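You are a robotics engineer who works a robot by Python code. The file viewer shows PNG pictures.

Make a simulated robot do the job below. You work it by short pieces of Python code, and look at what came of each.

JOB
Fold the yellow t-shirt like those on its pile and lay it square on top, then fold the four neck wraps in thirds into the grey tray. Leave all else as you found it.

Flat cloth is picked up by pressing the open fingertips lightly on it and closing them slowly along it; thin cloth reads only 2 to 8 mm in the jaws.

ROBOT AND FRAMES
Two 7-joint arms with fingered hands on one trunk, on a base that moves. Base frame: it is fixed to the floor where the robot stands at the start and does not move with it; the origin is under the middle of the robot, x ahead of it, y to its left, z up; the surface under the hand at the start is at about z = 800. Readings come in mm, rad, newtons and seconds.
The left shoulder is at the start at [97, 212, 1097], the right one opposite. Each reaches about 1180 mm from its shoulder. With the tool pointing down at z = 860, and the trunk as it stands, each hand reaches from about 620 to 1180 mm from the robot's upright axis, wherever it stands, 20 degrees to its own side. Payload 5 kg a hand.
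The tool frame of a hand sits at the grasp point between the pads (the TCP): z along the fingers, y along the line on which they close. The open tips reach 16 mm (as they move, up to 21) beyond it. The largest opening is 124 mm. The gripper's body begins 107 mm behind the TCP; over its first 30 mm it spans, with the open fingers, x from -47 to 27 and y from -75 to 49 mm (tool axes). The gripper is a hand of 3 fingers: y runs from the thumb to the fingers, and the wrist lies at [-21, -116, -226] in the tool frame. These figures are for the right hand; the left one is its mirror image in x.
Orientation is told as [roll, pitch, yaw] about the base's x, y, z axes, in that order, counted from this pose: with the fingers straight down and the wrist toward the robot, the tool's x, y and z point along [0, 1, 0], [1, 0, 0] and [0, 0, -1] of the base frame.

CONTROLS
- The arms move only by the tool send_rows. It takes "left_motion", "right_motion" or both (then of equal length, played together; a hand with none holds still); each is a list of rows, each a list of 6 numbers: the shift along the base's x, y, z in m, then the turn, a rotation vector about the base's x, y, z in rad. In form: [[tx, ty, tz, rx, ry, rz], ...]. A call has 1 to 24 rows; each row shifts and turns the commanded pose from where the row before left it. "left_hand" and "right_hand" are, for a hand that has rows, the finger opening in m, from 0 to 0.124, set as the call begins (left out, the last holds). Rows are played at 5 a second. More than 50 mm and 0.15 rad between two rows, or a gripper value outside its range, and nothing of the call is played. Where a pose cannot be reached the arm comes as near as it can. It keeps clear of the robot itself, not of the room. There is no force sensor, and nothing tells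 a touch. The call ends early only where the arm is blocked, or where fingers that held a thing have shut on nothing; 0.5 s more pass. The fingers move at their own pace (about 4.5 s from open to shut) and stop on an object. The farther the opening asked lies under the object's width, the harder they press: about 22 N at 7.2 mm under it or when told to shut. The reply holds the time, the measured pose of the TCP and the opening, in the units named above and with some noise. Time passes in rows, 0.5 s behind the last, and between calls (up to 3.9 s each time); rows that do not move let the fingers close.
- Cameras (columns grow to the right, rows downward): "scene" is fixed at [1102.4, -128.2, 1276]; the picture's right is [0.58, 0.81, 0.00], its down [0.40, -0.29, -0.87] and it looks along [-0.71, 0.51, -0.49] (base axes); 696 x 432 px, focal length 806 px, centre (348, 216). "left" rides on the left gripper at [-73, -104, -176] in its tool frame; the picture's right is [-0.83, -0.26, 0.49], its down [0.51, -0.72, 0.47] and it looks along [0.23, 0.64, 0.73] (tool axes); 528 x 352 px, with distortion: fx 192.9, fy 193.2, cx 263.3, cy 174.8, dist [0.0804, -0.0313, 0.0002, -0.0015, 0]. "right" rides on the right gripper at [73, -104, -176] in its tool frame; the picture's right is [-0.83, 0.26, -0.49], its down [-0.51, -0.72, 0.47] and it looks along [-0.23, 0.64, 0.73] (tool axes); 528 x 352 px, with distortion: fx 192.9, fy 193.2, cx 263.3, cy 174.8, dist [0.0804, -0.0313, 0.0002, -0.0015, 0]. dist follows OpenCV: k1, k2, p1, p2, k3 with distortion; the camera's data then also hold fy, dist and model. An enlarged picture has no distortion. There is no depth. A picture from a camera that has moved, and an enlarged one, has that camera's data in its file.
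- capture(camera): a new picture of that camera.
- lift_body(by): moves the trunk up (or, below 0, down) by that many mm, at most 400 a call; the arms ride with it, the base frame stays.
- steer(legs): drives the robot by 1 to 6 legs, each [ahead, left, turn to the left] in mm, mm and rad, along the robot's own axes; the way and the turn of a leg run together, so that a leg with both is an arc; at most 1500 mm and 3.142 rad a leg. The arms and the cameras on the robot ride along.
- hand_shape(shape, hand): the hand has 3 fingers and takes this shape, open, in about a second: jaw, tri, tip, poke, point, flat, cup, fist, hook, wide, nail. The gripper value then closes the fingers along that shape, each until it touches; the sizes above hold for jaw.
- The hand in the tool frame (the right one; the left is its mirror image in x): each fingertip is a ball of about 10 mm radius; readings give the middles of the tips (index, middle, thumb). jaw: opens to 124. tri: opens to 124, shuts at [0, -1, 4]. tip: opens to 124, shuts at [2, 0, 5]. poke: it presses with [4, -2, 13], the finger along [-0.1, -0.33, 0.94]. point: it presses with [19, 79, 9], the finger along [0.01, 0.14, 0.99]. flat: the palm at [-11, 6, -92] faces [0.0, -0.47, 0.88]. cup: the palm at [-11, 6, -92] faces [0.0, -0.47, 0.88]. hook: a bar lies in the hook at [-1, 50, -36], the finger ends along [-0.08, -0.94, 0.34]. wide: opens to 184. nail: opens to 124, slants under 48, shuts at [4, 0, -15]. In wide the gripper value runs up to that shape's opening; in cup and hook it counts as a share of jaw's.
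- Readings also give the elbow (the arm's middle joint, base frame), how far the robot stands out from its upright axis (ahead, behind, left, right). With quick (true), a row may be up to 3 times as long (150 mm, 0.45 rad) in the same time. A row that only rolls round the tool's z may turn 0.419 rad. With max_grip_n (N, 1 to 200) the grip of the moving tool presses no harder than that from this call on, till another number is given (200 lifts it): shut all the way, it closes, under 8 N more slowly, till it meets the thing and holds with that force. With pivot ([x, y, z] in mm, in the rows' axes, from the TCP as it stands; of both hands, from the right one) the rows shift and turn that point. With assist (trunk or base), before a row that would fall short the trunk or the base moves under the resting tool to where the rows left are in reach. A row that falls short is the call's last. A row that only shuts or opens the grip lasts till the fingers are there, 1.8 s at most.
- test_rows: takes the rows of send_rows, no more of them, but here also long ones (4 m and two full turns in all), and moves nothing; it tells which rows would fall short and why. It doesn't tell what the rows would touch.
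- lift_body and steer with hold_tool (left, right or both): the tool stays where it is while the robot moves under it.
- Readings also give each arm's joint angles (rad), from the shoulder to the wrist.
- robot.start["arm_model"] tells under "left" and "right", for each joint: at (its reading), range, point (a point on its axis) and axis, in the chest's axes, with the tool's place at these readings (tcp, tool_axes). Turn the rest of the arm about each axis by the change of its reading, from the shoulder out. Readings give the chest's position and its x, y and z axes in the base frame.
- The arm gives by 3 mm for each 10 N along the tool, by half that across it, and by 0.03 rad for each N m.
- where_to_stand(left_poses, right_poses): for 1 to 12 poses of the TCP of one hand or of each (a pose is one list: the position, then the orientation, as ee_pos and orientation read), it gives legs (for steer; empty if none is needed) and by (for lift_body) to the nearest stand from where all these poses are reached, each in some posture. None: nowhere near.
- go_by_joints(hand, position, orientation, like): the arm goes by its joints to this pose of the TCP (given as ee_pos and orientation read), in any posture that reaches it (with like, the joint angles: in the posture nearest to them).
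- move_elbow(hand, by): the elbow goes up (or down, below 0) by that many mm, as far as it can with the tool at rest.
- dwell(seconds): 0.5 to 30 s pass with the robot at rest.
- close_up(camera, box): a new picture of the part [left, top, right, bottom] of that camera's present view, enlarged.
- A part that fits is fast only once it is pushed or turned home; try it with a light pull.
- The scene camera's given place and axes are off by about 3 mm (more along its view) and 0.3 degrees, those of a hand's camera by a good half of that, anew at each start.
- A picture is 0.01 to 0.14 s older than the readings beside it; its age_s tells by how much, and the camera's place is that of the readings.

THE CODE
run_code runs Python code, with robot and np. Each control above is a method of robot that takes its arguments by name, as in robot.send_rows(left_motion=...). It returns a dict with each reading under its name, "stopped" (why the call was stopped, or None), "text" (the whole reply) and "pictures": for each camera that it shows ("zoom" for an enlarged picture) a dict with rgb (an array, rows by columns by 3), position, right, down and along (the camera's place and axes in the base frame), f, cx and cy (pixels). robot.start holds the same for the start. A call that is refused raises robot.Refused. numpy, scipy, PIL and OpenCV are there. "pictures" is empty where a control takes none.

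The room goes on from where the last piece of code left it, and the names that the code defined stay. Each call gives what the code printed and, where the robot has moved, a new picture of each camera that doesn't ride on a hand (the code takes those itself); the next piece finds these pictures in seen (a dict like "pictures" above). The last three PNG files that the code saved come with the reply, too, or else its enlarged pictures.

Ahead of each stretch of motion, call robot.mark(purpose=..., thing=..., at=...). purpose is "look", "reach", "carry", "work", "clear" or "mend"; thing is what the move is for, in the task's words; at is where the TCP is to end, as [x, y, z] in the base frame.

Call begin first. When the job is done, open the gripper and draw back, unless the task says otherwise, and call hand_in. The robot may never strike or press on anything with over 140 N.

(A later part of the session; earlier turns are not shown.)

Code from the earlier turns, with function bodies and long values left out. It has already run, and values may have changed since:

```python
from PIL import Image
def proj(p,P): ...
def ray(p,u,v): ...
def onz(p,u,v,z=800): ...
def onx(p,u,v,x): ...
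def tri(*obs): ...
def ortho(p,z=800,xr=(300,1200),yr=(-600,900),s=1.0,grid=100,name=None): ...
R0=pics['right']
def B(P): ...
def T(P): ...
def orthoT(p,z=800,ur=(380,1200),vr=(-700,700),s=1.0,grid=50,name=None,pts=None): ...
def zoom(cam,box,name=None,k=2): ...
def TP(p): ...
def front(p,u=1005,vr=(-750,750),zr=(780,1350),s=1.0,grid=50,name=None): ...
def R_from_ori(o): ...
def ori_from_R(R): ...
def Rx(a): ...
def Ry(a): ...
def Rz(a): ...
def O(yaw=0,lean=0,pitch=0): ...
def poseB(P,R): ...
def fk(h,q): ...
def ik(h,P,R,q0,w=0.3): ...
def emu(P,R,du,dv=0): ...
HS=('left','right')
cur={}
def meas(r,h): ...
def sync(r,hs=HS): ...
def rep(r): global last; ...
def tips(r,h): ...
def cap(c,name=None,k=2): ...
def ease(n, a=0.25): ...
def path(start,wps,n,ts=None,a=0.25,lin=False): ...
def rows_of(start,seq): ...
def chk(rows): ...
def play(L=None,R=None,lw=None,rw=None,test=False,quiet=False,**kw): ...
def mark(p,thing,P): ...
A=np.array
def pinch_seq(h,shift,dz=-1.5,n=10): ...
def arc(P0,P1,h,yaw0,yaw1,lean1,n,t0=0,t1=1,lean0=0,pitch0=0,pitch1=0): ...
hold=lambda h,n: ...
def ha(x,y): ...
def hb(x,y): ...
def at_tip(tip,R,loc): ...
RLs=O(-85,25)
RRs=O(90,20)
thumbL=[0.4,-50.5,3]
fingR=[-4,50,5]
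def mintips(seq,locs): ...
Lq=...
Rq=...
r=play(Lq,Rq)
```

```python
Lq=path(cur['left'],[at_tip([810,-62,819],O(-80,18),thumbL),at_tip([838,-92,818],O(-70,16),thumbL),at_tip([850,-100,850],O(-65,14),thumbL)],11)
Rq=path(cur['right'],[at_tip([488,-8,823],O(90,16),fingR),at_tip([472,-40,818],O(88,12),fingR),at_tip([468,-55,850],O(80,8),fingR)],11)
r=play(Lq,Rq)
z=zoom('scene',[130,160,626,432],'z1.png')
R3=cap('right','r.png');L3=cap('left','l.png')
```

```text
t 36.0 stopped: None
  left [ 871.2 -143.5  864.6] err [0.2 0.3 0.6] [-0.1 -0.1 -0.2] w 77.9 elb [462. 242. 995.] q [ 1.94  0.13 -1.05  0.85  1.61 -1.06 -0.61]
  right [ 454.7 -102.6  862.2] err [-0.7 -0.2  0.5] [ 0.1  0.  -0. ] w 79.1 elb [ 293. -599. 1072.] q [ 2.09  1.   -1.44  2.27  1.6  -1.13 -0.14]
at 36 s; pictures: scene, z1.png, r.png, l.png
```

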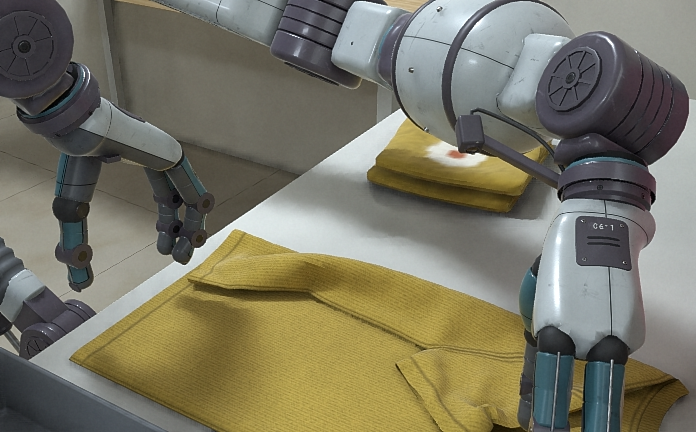

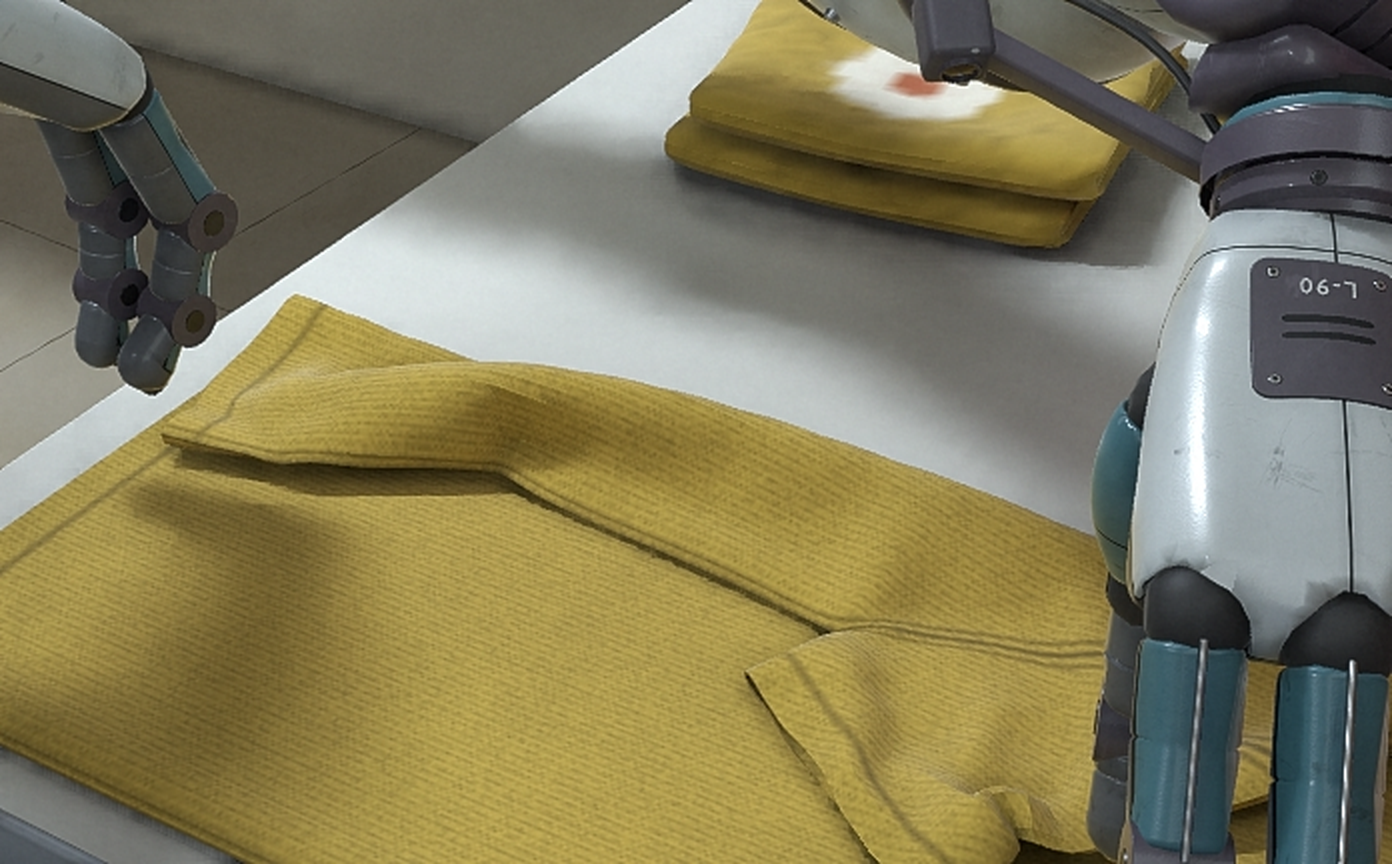

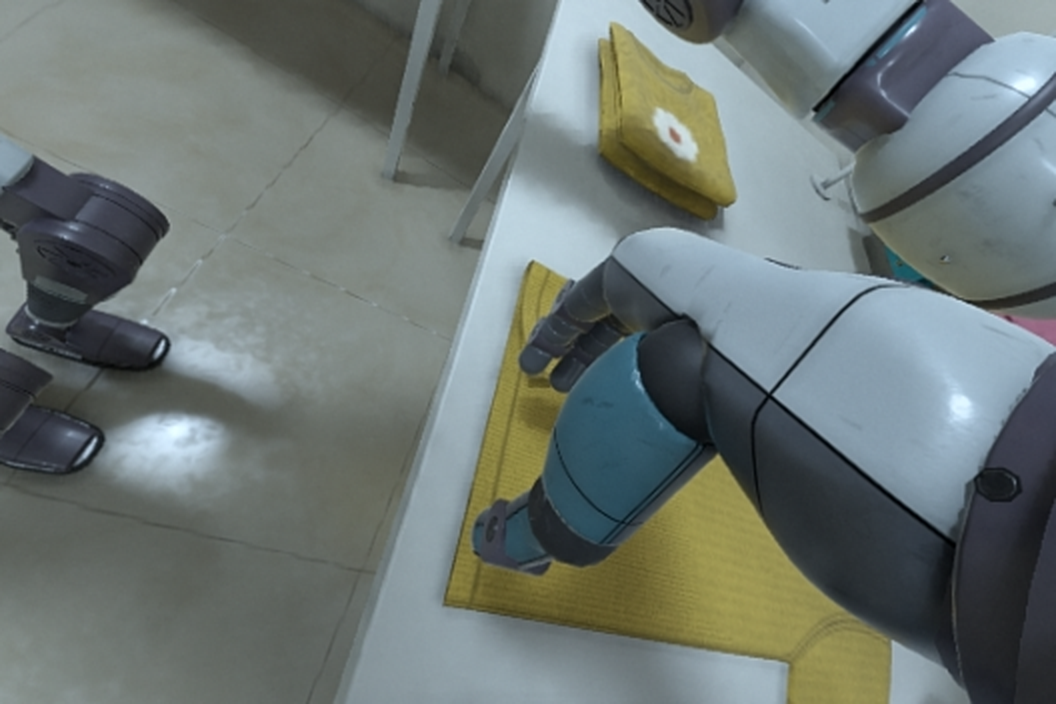

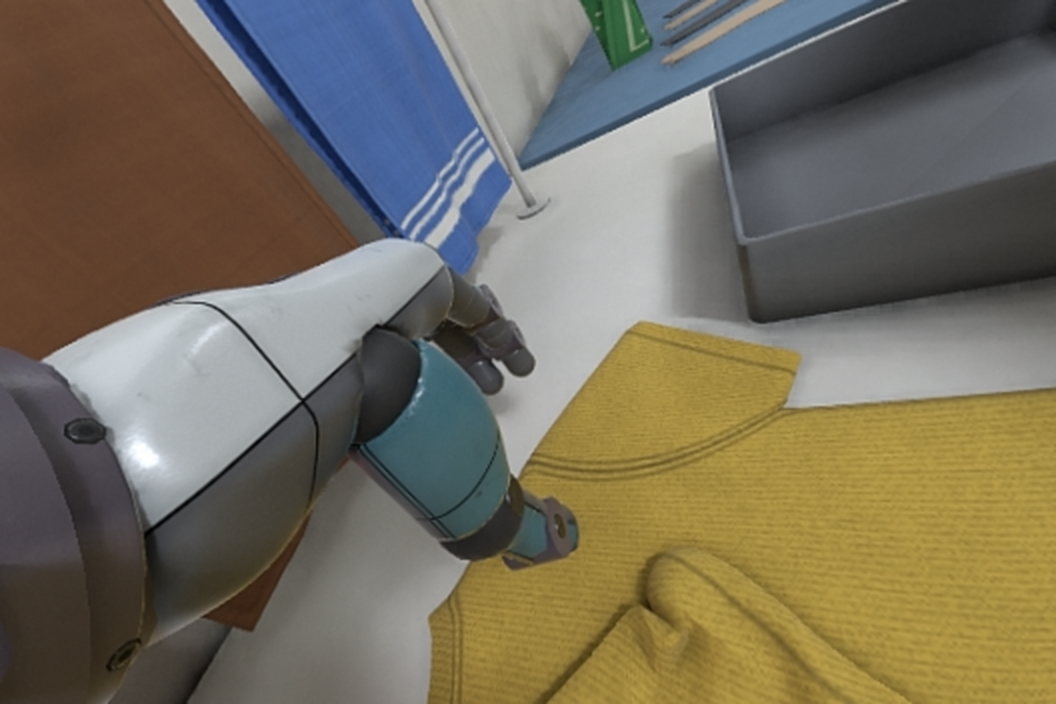

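```python
zd=zoom('left',[220,220,440,352],'z1.png')
zc=zoom('scene',[380,300,696,432],'z2.png')
S3=seen['scene']
a=orthoT(S3,803,(400,1000),(-350,150),1.3);b=orthoT(L3,801,(400,1000),(-350,150),1.3);c=orthoT(R3,801,(400,1000),(-350,150),1.3)
Image.fromarray(np.hstack([a,b,c])).save('o1.png')
print('tray rim far-left',[np.round(x,1) for x in (T(tri((L3,743/2,241/2),(R0,428/2,377/2))[0]),tri((L3,743/2,241/2),(R0,428/2,377/2))[1])])
print('tray bottom far-left',np.round(T(onz(L3,755/2,321/2,799))))
for nm,uv in [('tip',(640,321)),('low',(801,353)),('pit',(787,408)),('seam',(527,462))]: print(nm,np.round(T(onz(L3,uv[0]/2,uv[1]/2,801))))
for nm,uv in [('hemR',(444,605)),('pit',(788,661)),('hemL',(531,261))]: print(nm,np.round(T(onz(R3,uv[0]/2,uv[1]/2,801))))
```

```text
tray rim far-left [array([ 750.8, -259.3,  868.7]), array([1.1, 1.1])]
tray bottom far-left [ 751. -265.  799.]
tip [ 830. -286.  801.]
low [ 732. -229.  801.]
pit [ 746. -190.  801.]
seam [ 906. -159.  801.]
hemR [ 453. -190.  801.]
pit [ 745. -185.  801.]
hemL [456.  68. 801.]
at 36 s; pictures: z1.png, z2.png, o1.png
```

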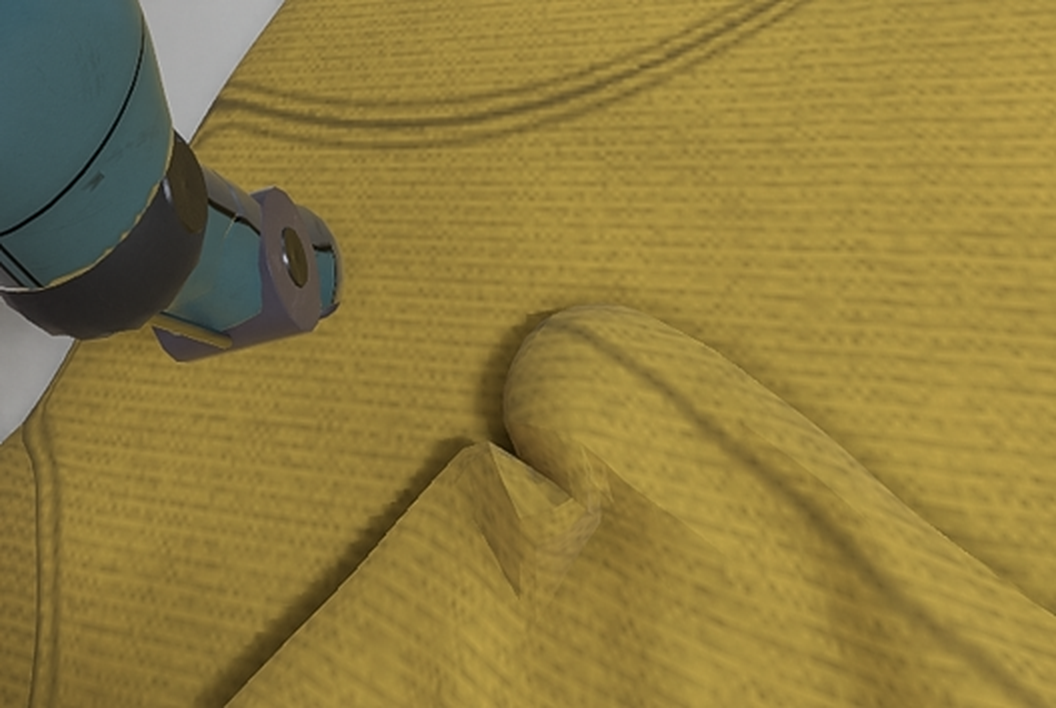

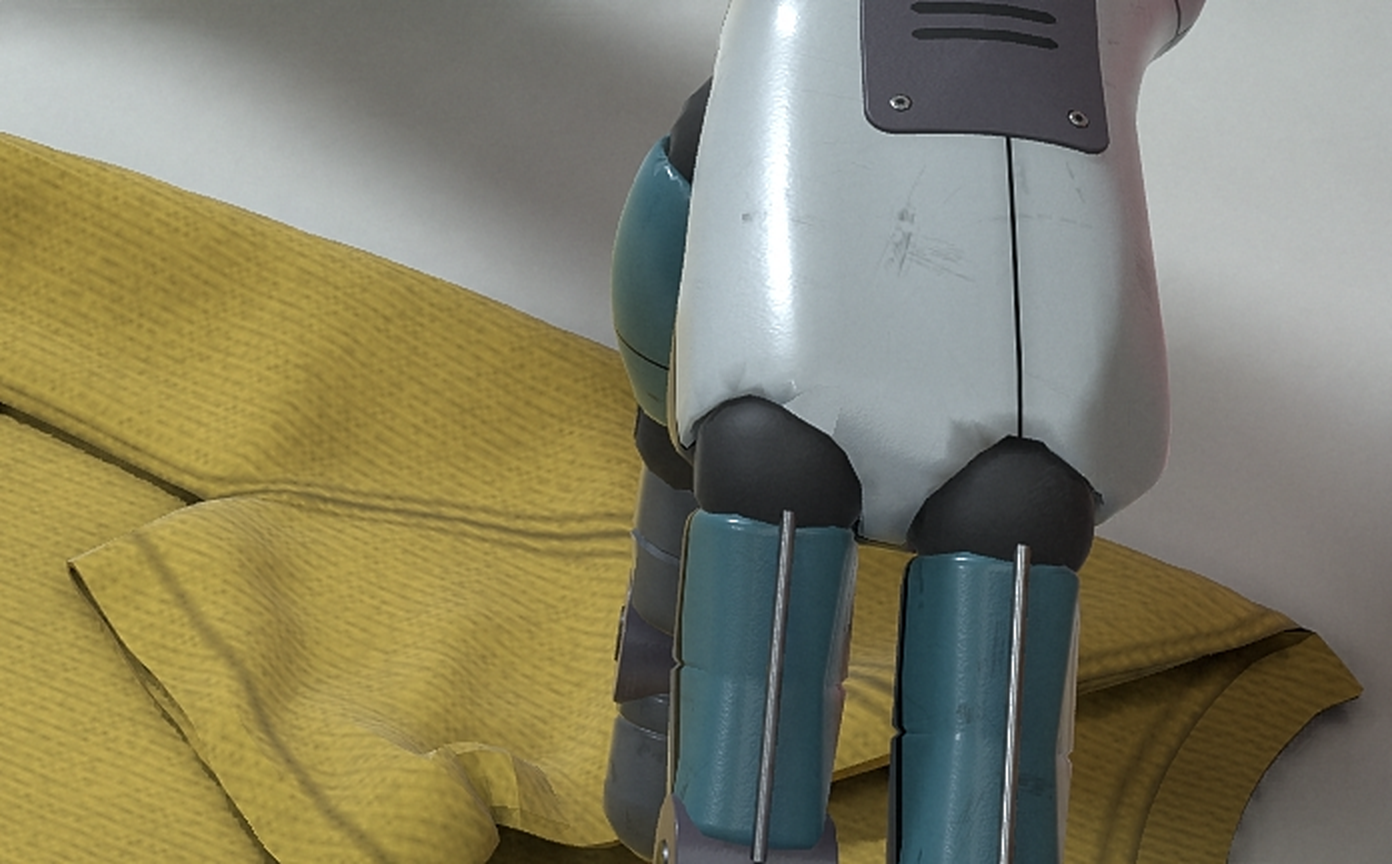

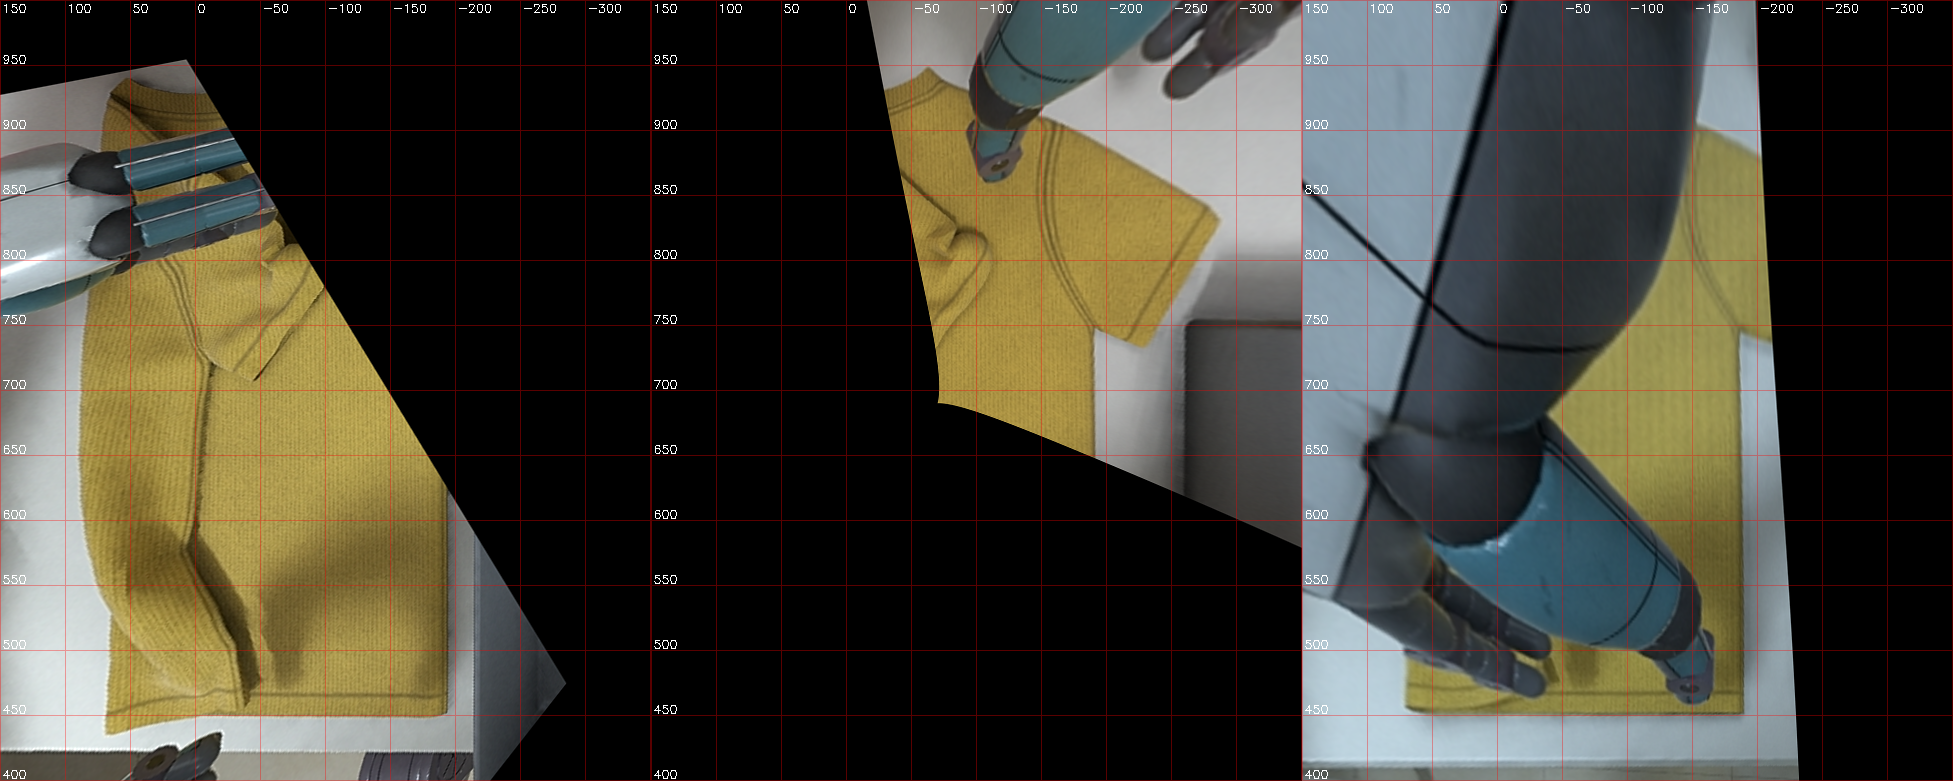

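```python
PLg=A([814.5,-234,813]);PRg=A([480,-156,812.5])
Lq=path(cur['left'],[(A([830,-215,850]),O(-80,3)),(PLg+[0,0,12],O(-85)),(PLg,O(-85))],12,ts=[80,115,135])
Rq=path(cur['right'],[(A([474,-145,845]),O(80,2)),(PRg+[0,0,12],O(80)),(PRg,O(80))],12,ts=[80,115,135])
t=play(Lq,Rq,test=True)
if 'every row' in t['text']:
    mark('reach','yellow t-shirt',PLg)
    r=play(Lq,Rq,lw=38,rw=36)
    for h in HS: print(h,r[h+'_fingertips'],np.round(tips(r,h),1))
    R3=cap('right','r.png');L3=cap('left','l.png')
```

```text
{'left': (np.float64(15.2), np.float64(0.056)), 'right': (np.float64(10.3), np.float64(0.018))}
every row is in reach
left fingertips at the last pose, as now bent (base frame): [[856.0, 56.0, 808.0], [878.0, 67.0, 808.0], [817.0, 148.0, 810.0]]
right fingertips at the last pose, as now bent (base frame): [[482.0, 89.0, 808.0], [506.0, 95.0, 808.0], [514.0, -6.0, 809.0]]
t 38.9 stopped: None
  left [ 814.2 -233.5  815.1] err [-0.3  0.5  2.1] [-0.1 -0.3  0. ] w 37.7 elb [ 467.  146. 1045.] q [ 2.07 -0.06 -1.41  0.68  1.84 -1.13 -0.88]
  right [ 478.9 -156.1  813.8] err [-1.1 -0.1  1.3] [ 0.2 -0.2  0.1] w 37.2 elb [ 229. -639. 1050.] q [ 1.96  1.16 -1.44  2.19  1.7  -0.95 -0.44]
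left [[-9.0, 27.8, 4.4], [15.5, 29.3, 5.2], [0.5, -28.9, 4.0]] [[ 807.7 -262.   810.7]
 [ 832.2 -261.3  810. ]
 [ 812.2 -204.7  811. ]]
right [[7.6, 27.8, 4.0], [-14.3, 26.6, 5.5], [-0.5, -28.4, 3.5]] [[ 476.2 -127.4  809.9]
 [ 497.5 -132.3  808.4]
 [ 474.5 -184.2  810.2]]
at 39 s; pictures: scene, r.png, l.png
```

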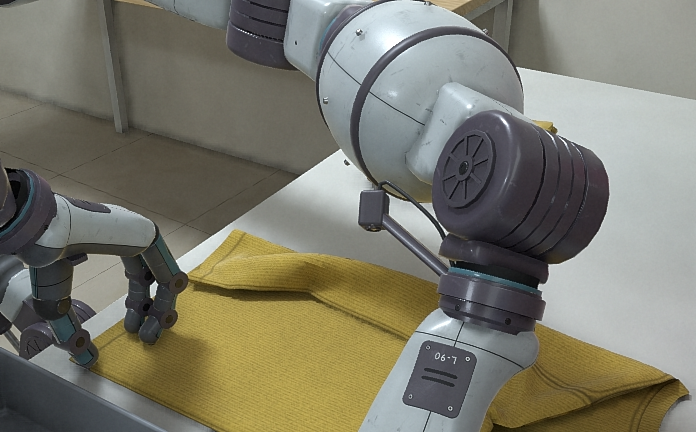

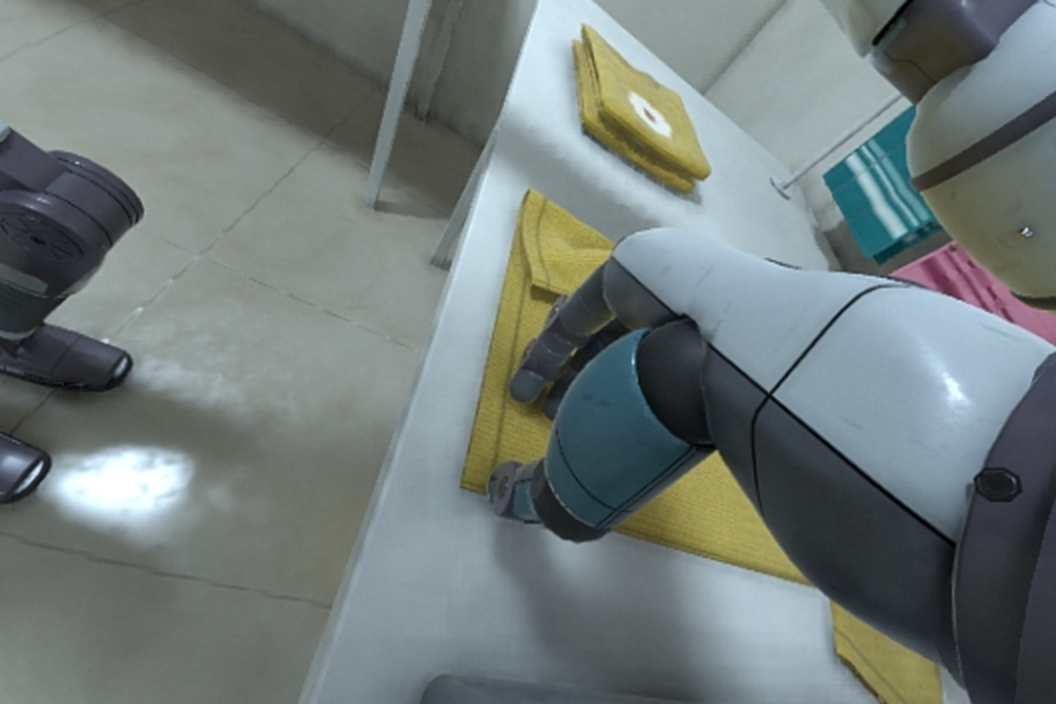

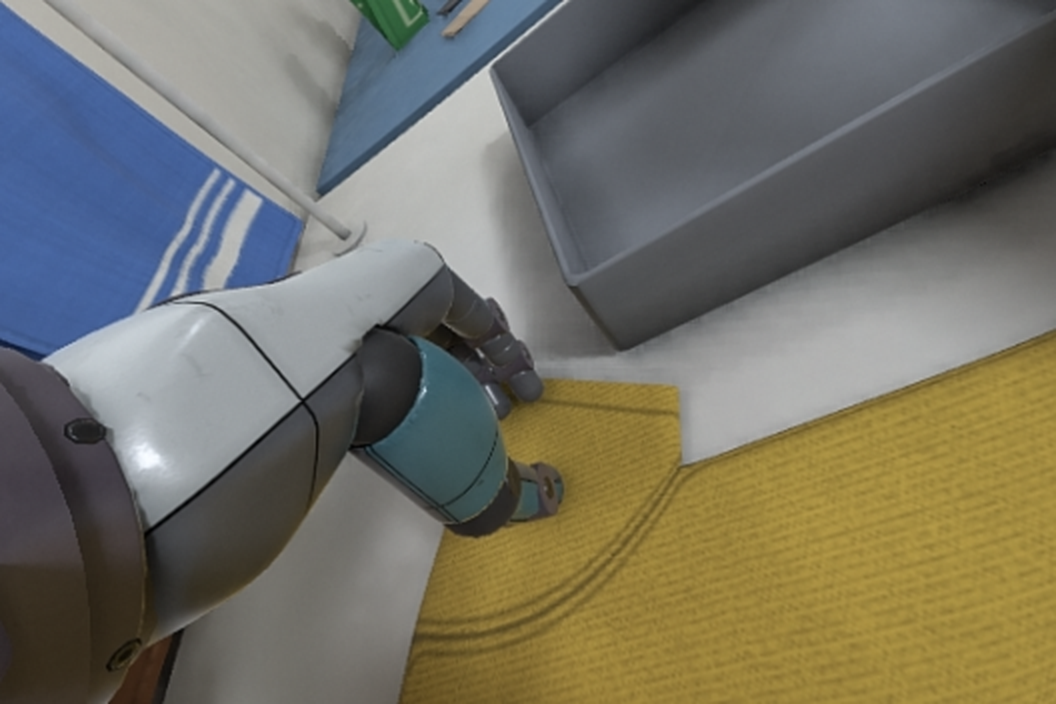

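```python
mark('work','yellow t-shirt',PLg+[0,15,0])
r=play(pinch_seq('left',-15,-0.5,9),pinch_seq('right',21,-1,9),lw=0,rw=0)
for h in HS: print(h,r[h+'_fingertips'],np.round(tips(r,h),1))
z=zoom('scene',[40,230,300,400],'z1.png')
R3=cap('right','r.png');L3=cap('left','l.png')
```

```text
t 41.3 stopped: None
  left [ 812.3 -219.5  815.5] err [-0.9 -0.5  3. ] [-0.1 -0.3  0. ] w 0.0 elb [ 469.  165. 1042.] q [ 2.06 -0.02 -1.41  0.73  1.84 -1.13 -0.87]
  right [ 482.  -135.3  813.8] err [-1.7  0.   2.3] [ 0.1 -0.1  0.1] w 0.0 elb [ 247. -628. 1046.] q [ 1.96  1.11 -1.44  2.19  1.67 -0.95 -0.38]
left [[-8.8, 7.0, 6.2], [16.3, 3.7, 5.2], [0.3, -10.2, 4.9]] [[ 804.2 -227.3  809.3]
 [ 828.9 -221.8  810.4]
 [ 811.7 -209.4  810.6]]
right [[8.4, 1.9, 4.9], [-15.3, 2.2, 2.8], [-2.0, -7.1, 2.4]] [[ 474.  -132.   808.9]
 [ 497.4 -135.7  811. ]
 [ 482.7 -142.6  811.4]]
at 44 s; pictures: scene, z1.png, r.png, l.png
```

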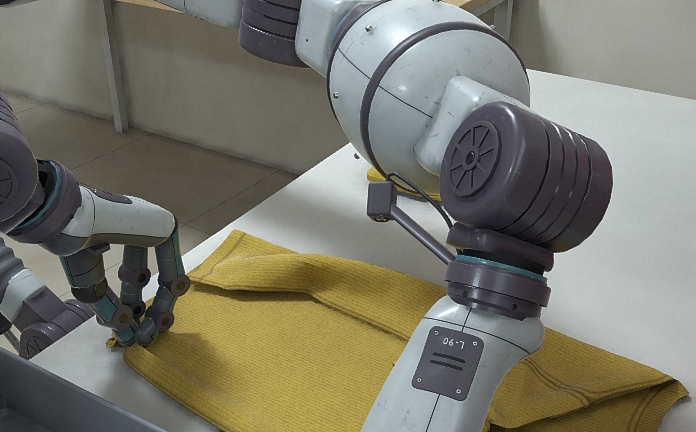

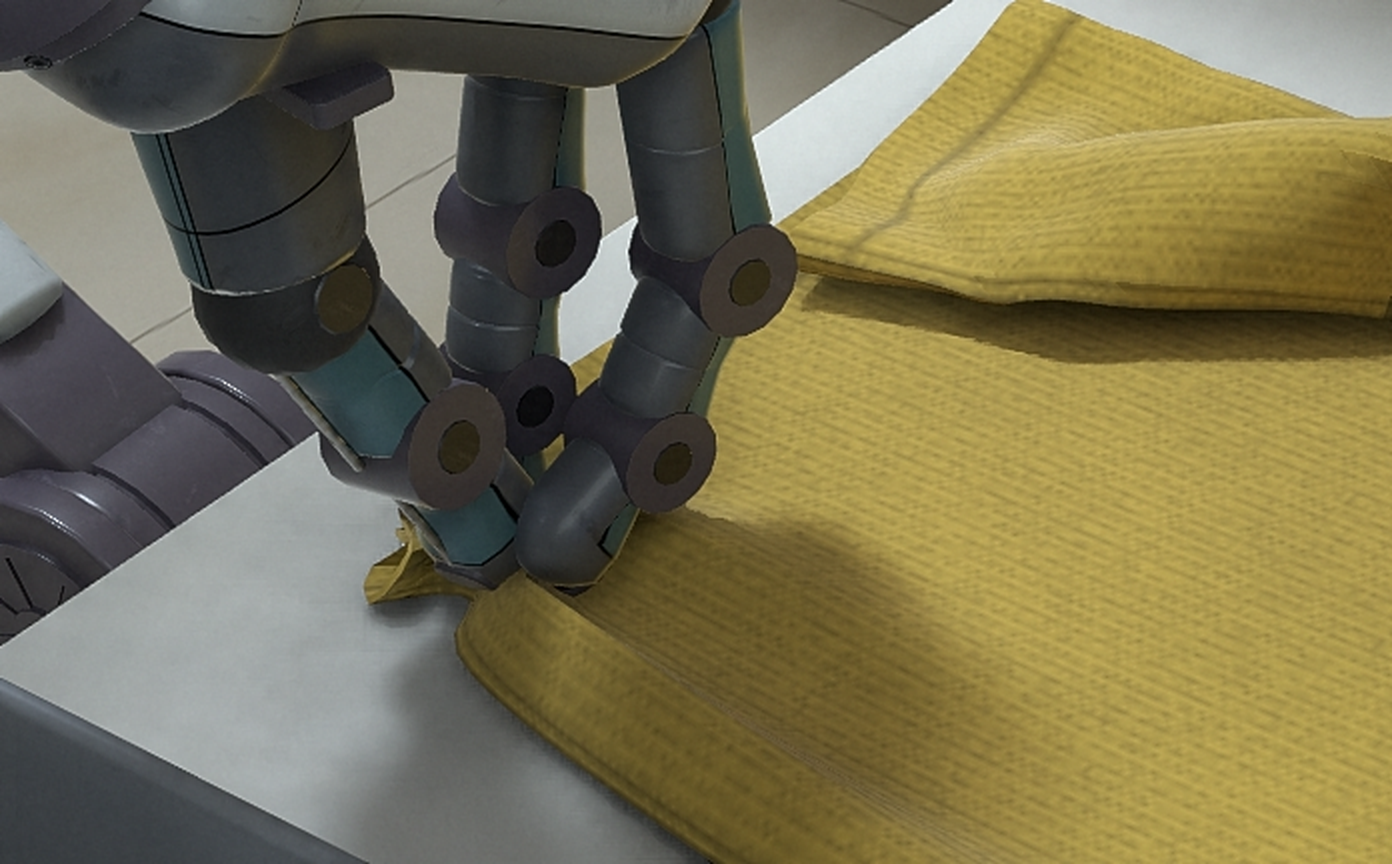

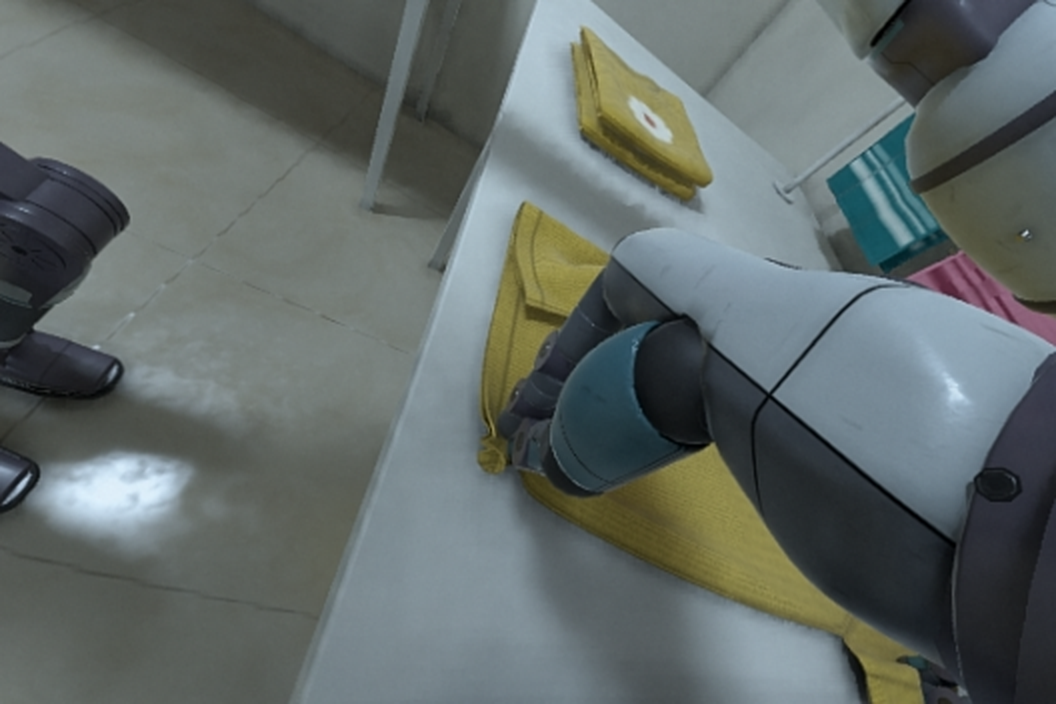

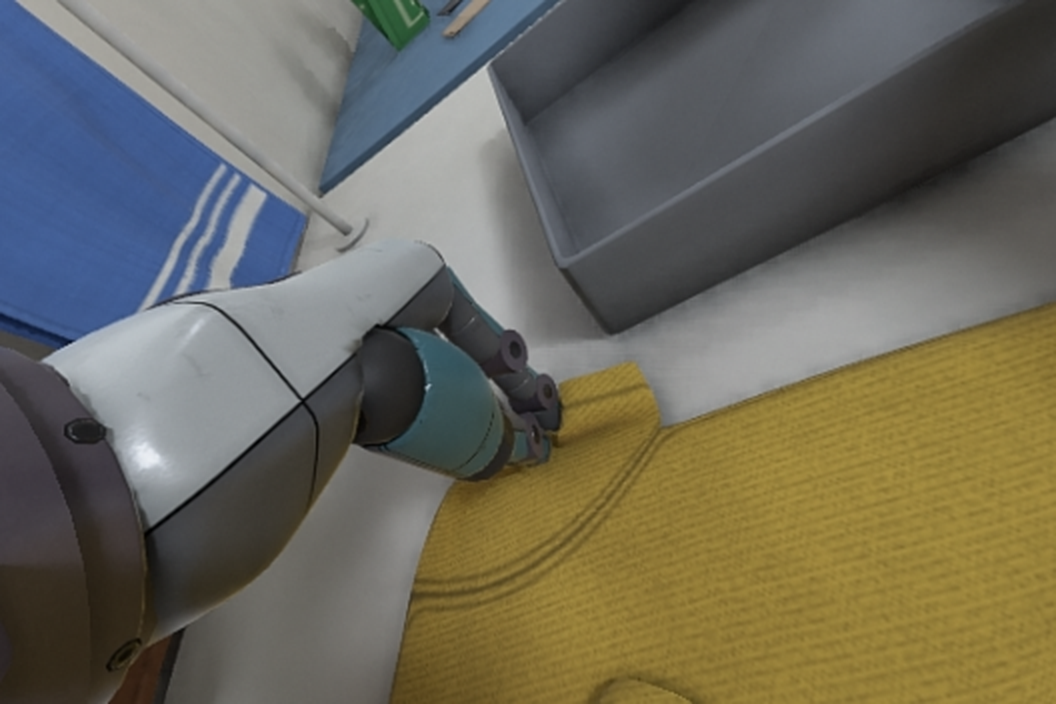

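```python
z=zoom('scene',[90,305,190,367],'z1.png')
z=zoom('right',[215,185,305,255],'z2.png')
z=zoom('left',[220,175,340,255],'z3.png')
```

```text
at 45 s; pictures: z1.png, z2.png, z3.png
```

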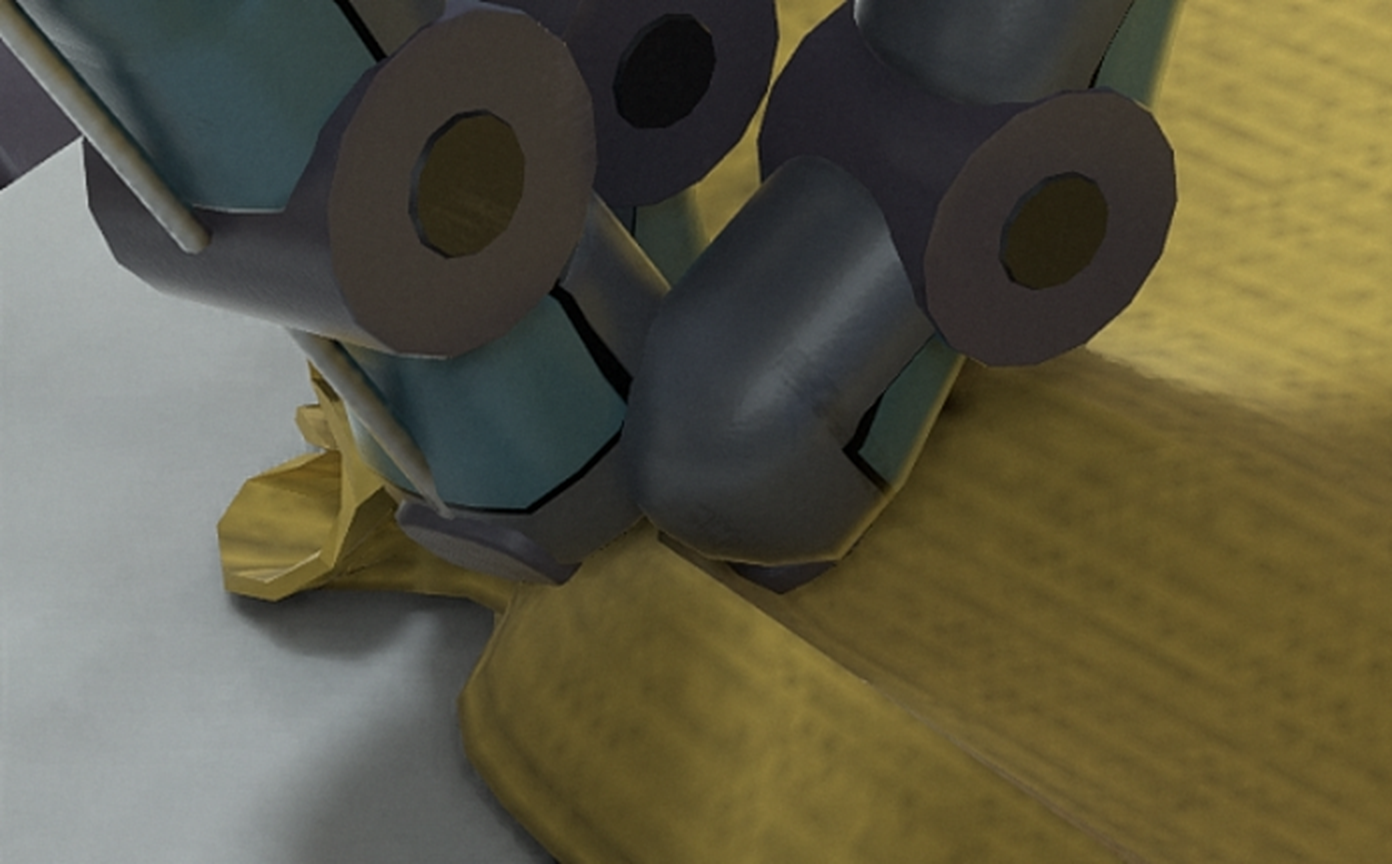

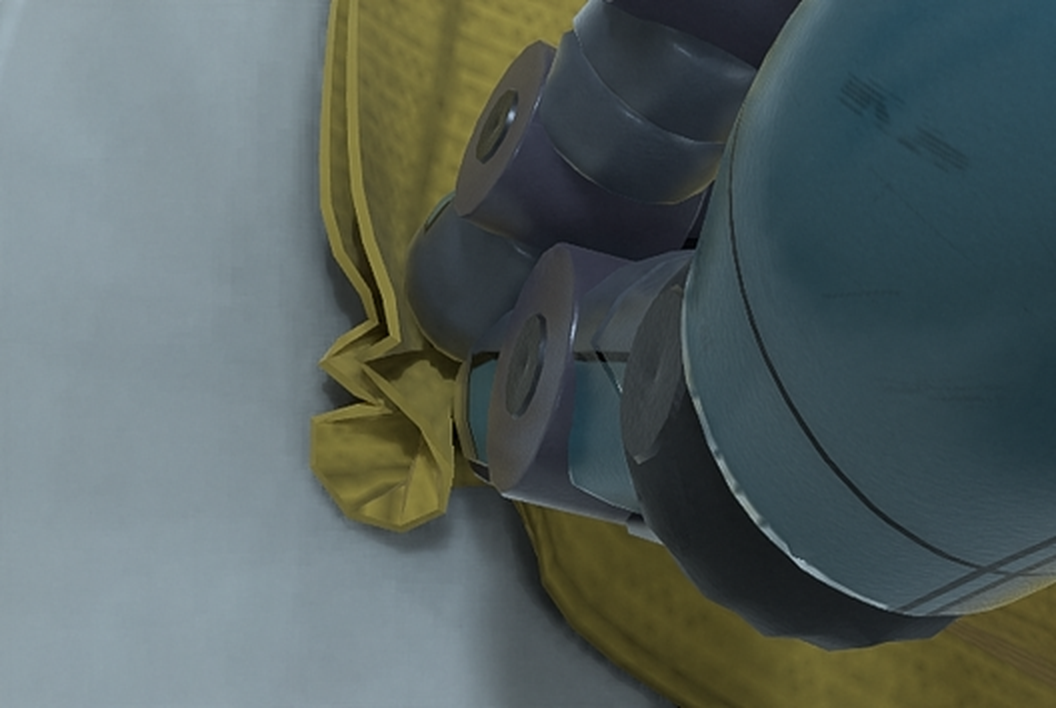

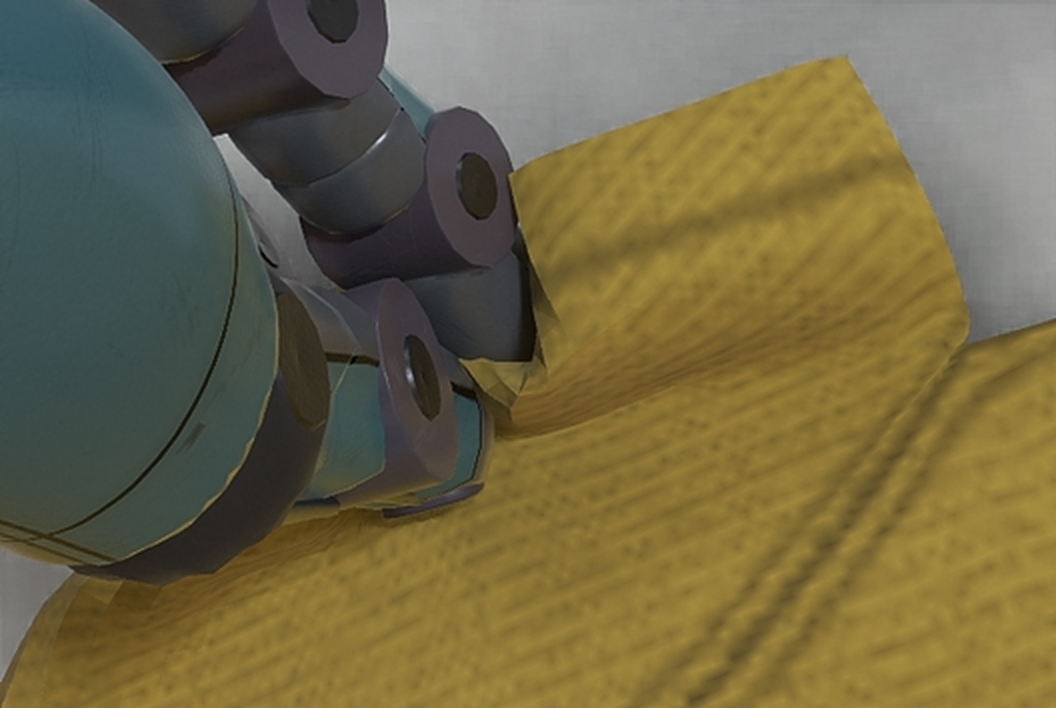

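```python
mark('mend','yellow t-shirt',[490,-170,850])
P,R=cur['right']
sq=pinch_seq('right',-22,1.2,10)
sq=sq+path(sq[-1],[(sq[-1][0]+[4,-4,15],R),(A([500,-175,860]),O(85,-8))],5)
r=play(None,sq,rw=46)
z=zoom('scene',[40,230,300,400],'z1.png')
R3=cap('right','r.png')
```

```text
t 49.3 stopped: None
  left [ 812.6 -219.5  815.4] err [-0.5 -0.4  2.9] [-0.3 -0.4  0. ] w 0.0 elb [ 469.  166. 1041.] q [ 2.06 -0.02 -1.41  0.74  1.84 -1.12 -0.87]
  right [ 498.9 -175.5  860. ] err [-1.1 -0.5  0. ] [-0.2  0.  -0.1] w 46.9 elb [ 211. -649. 1055.] q [ 1.95  1.2  -1.36  2.1   1.98 -0.97 -0.71]
at 49 s; pictures: scene, z1.png, r.png
```

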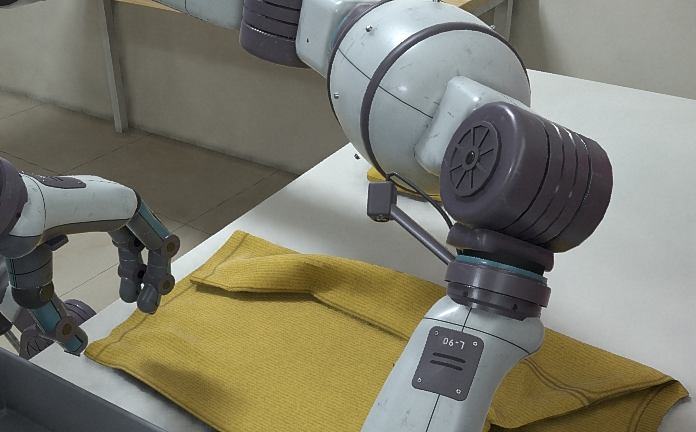

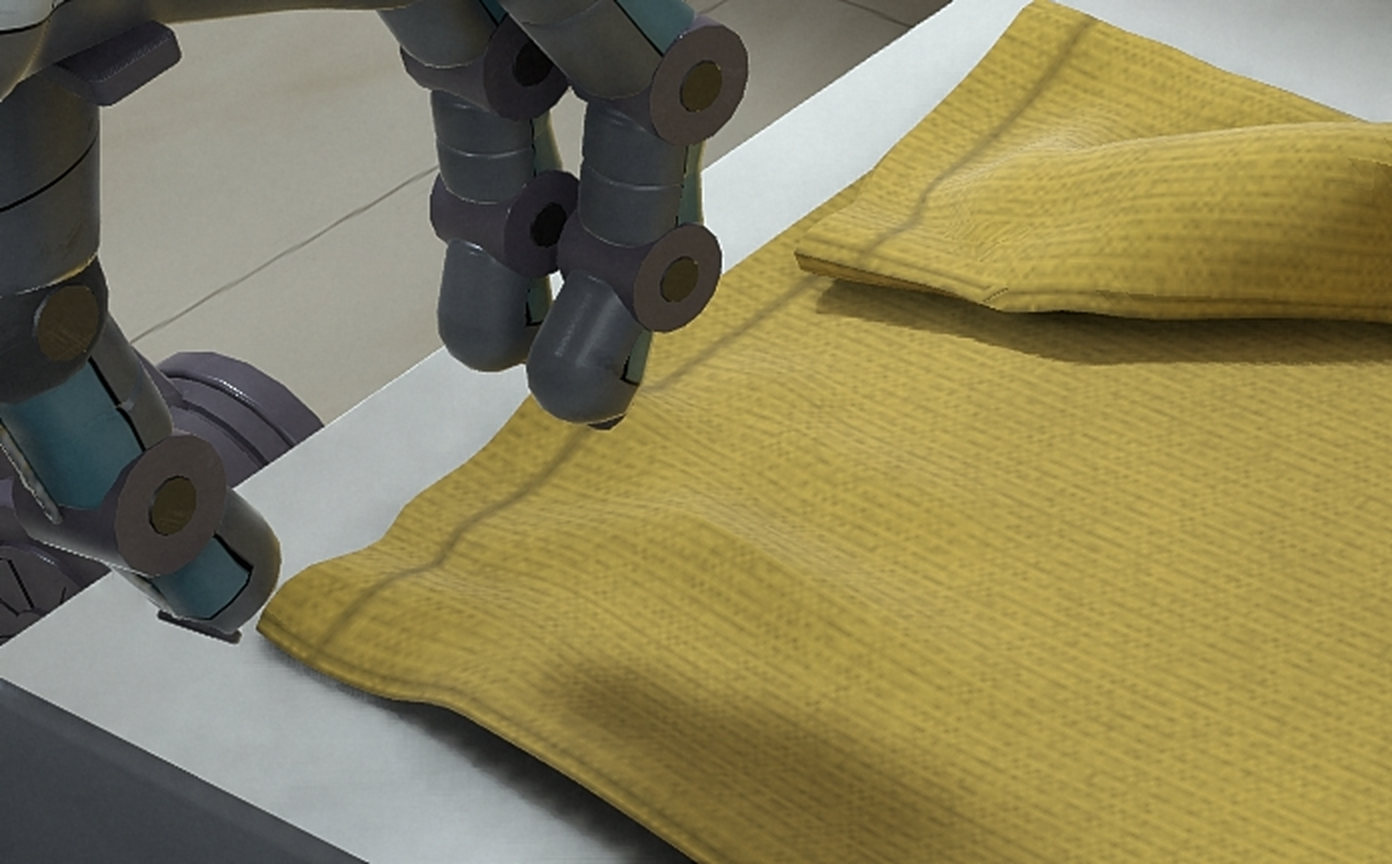

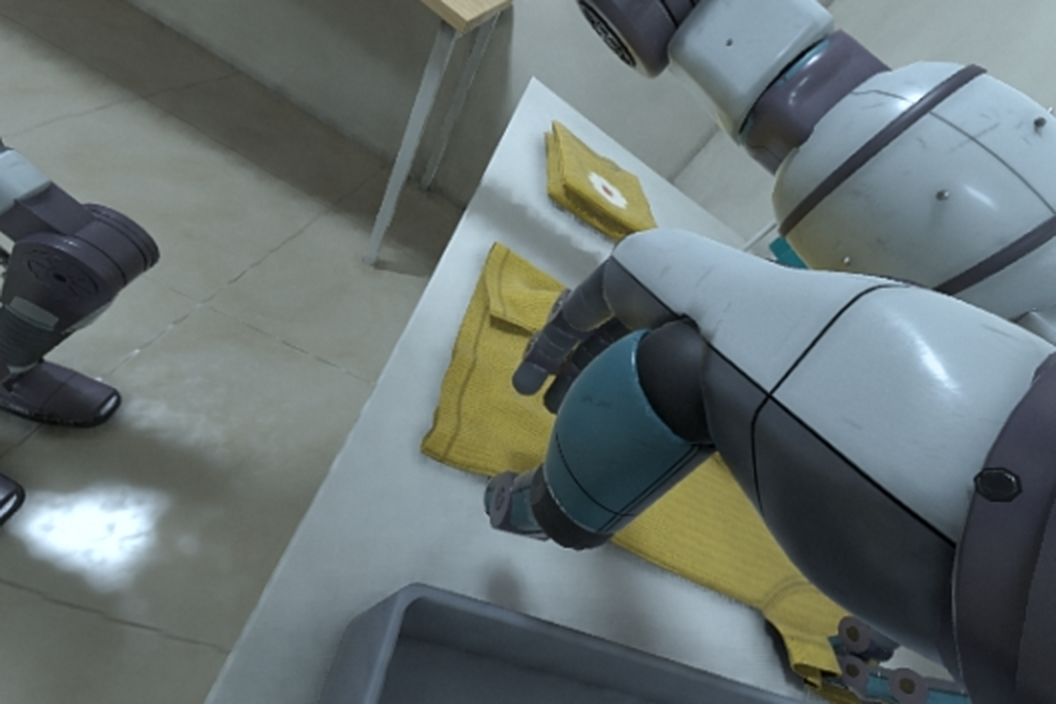

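```python
PL0=cur['left'][0].copy();PL1=A([813,-8,845])
mark('work','yellow t-shirt',PL1)
Lq=arc(PL0,PL1,82,-85,-95,30,11,0,0.5)
t=play(Lq,None,test=True)
r=play(Lq,None)
z=zoom('scene',[40,200,414,432],'z1.png')
R3=cap('right','r.png');L3=cap('left','l.png')
```

```text
{'left': (np.float64(17.3), np.float64(0.031))}
every row is in reach
left fingertips at the last pose, as now bent (base frame): [[780.0, 203.0, 907.0], [811.0, 215.0, 906.0], [791.0, 218.0, 905.0]]
t 52.0 stopped: None
  left [ 812.8 -113.2  910.2] err [-0.3  0.3 -0.5] [-0.2 -0.1 -0.2] w 0.0 elb [ 462.  290. 1034.] q [ 2.03  0.23 -1.2   0.94  2.   -1.2  -1.02]
  right [ 498.9 -175.6  859.9] err [-1.1 -0.6 -0.1] [-0.2  0.  -0.1] w 46.9 elb [ 211. -649. 1055.] q [ 1.95  1.2  -1.36  2.1   1.98 -0.97 -0.71]
at 52 s; pictures: scene, z1.png, r.png, l.png
```

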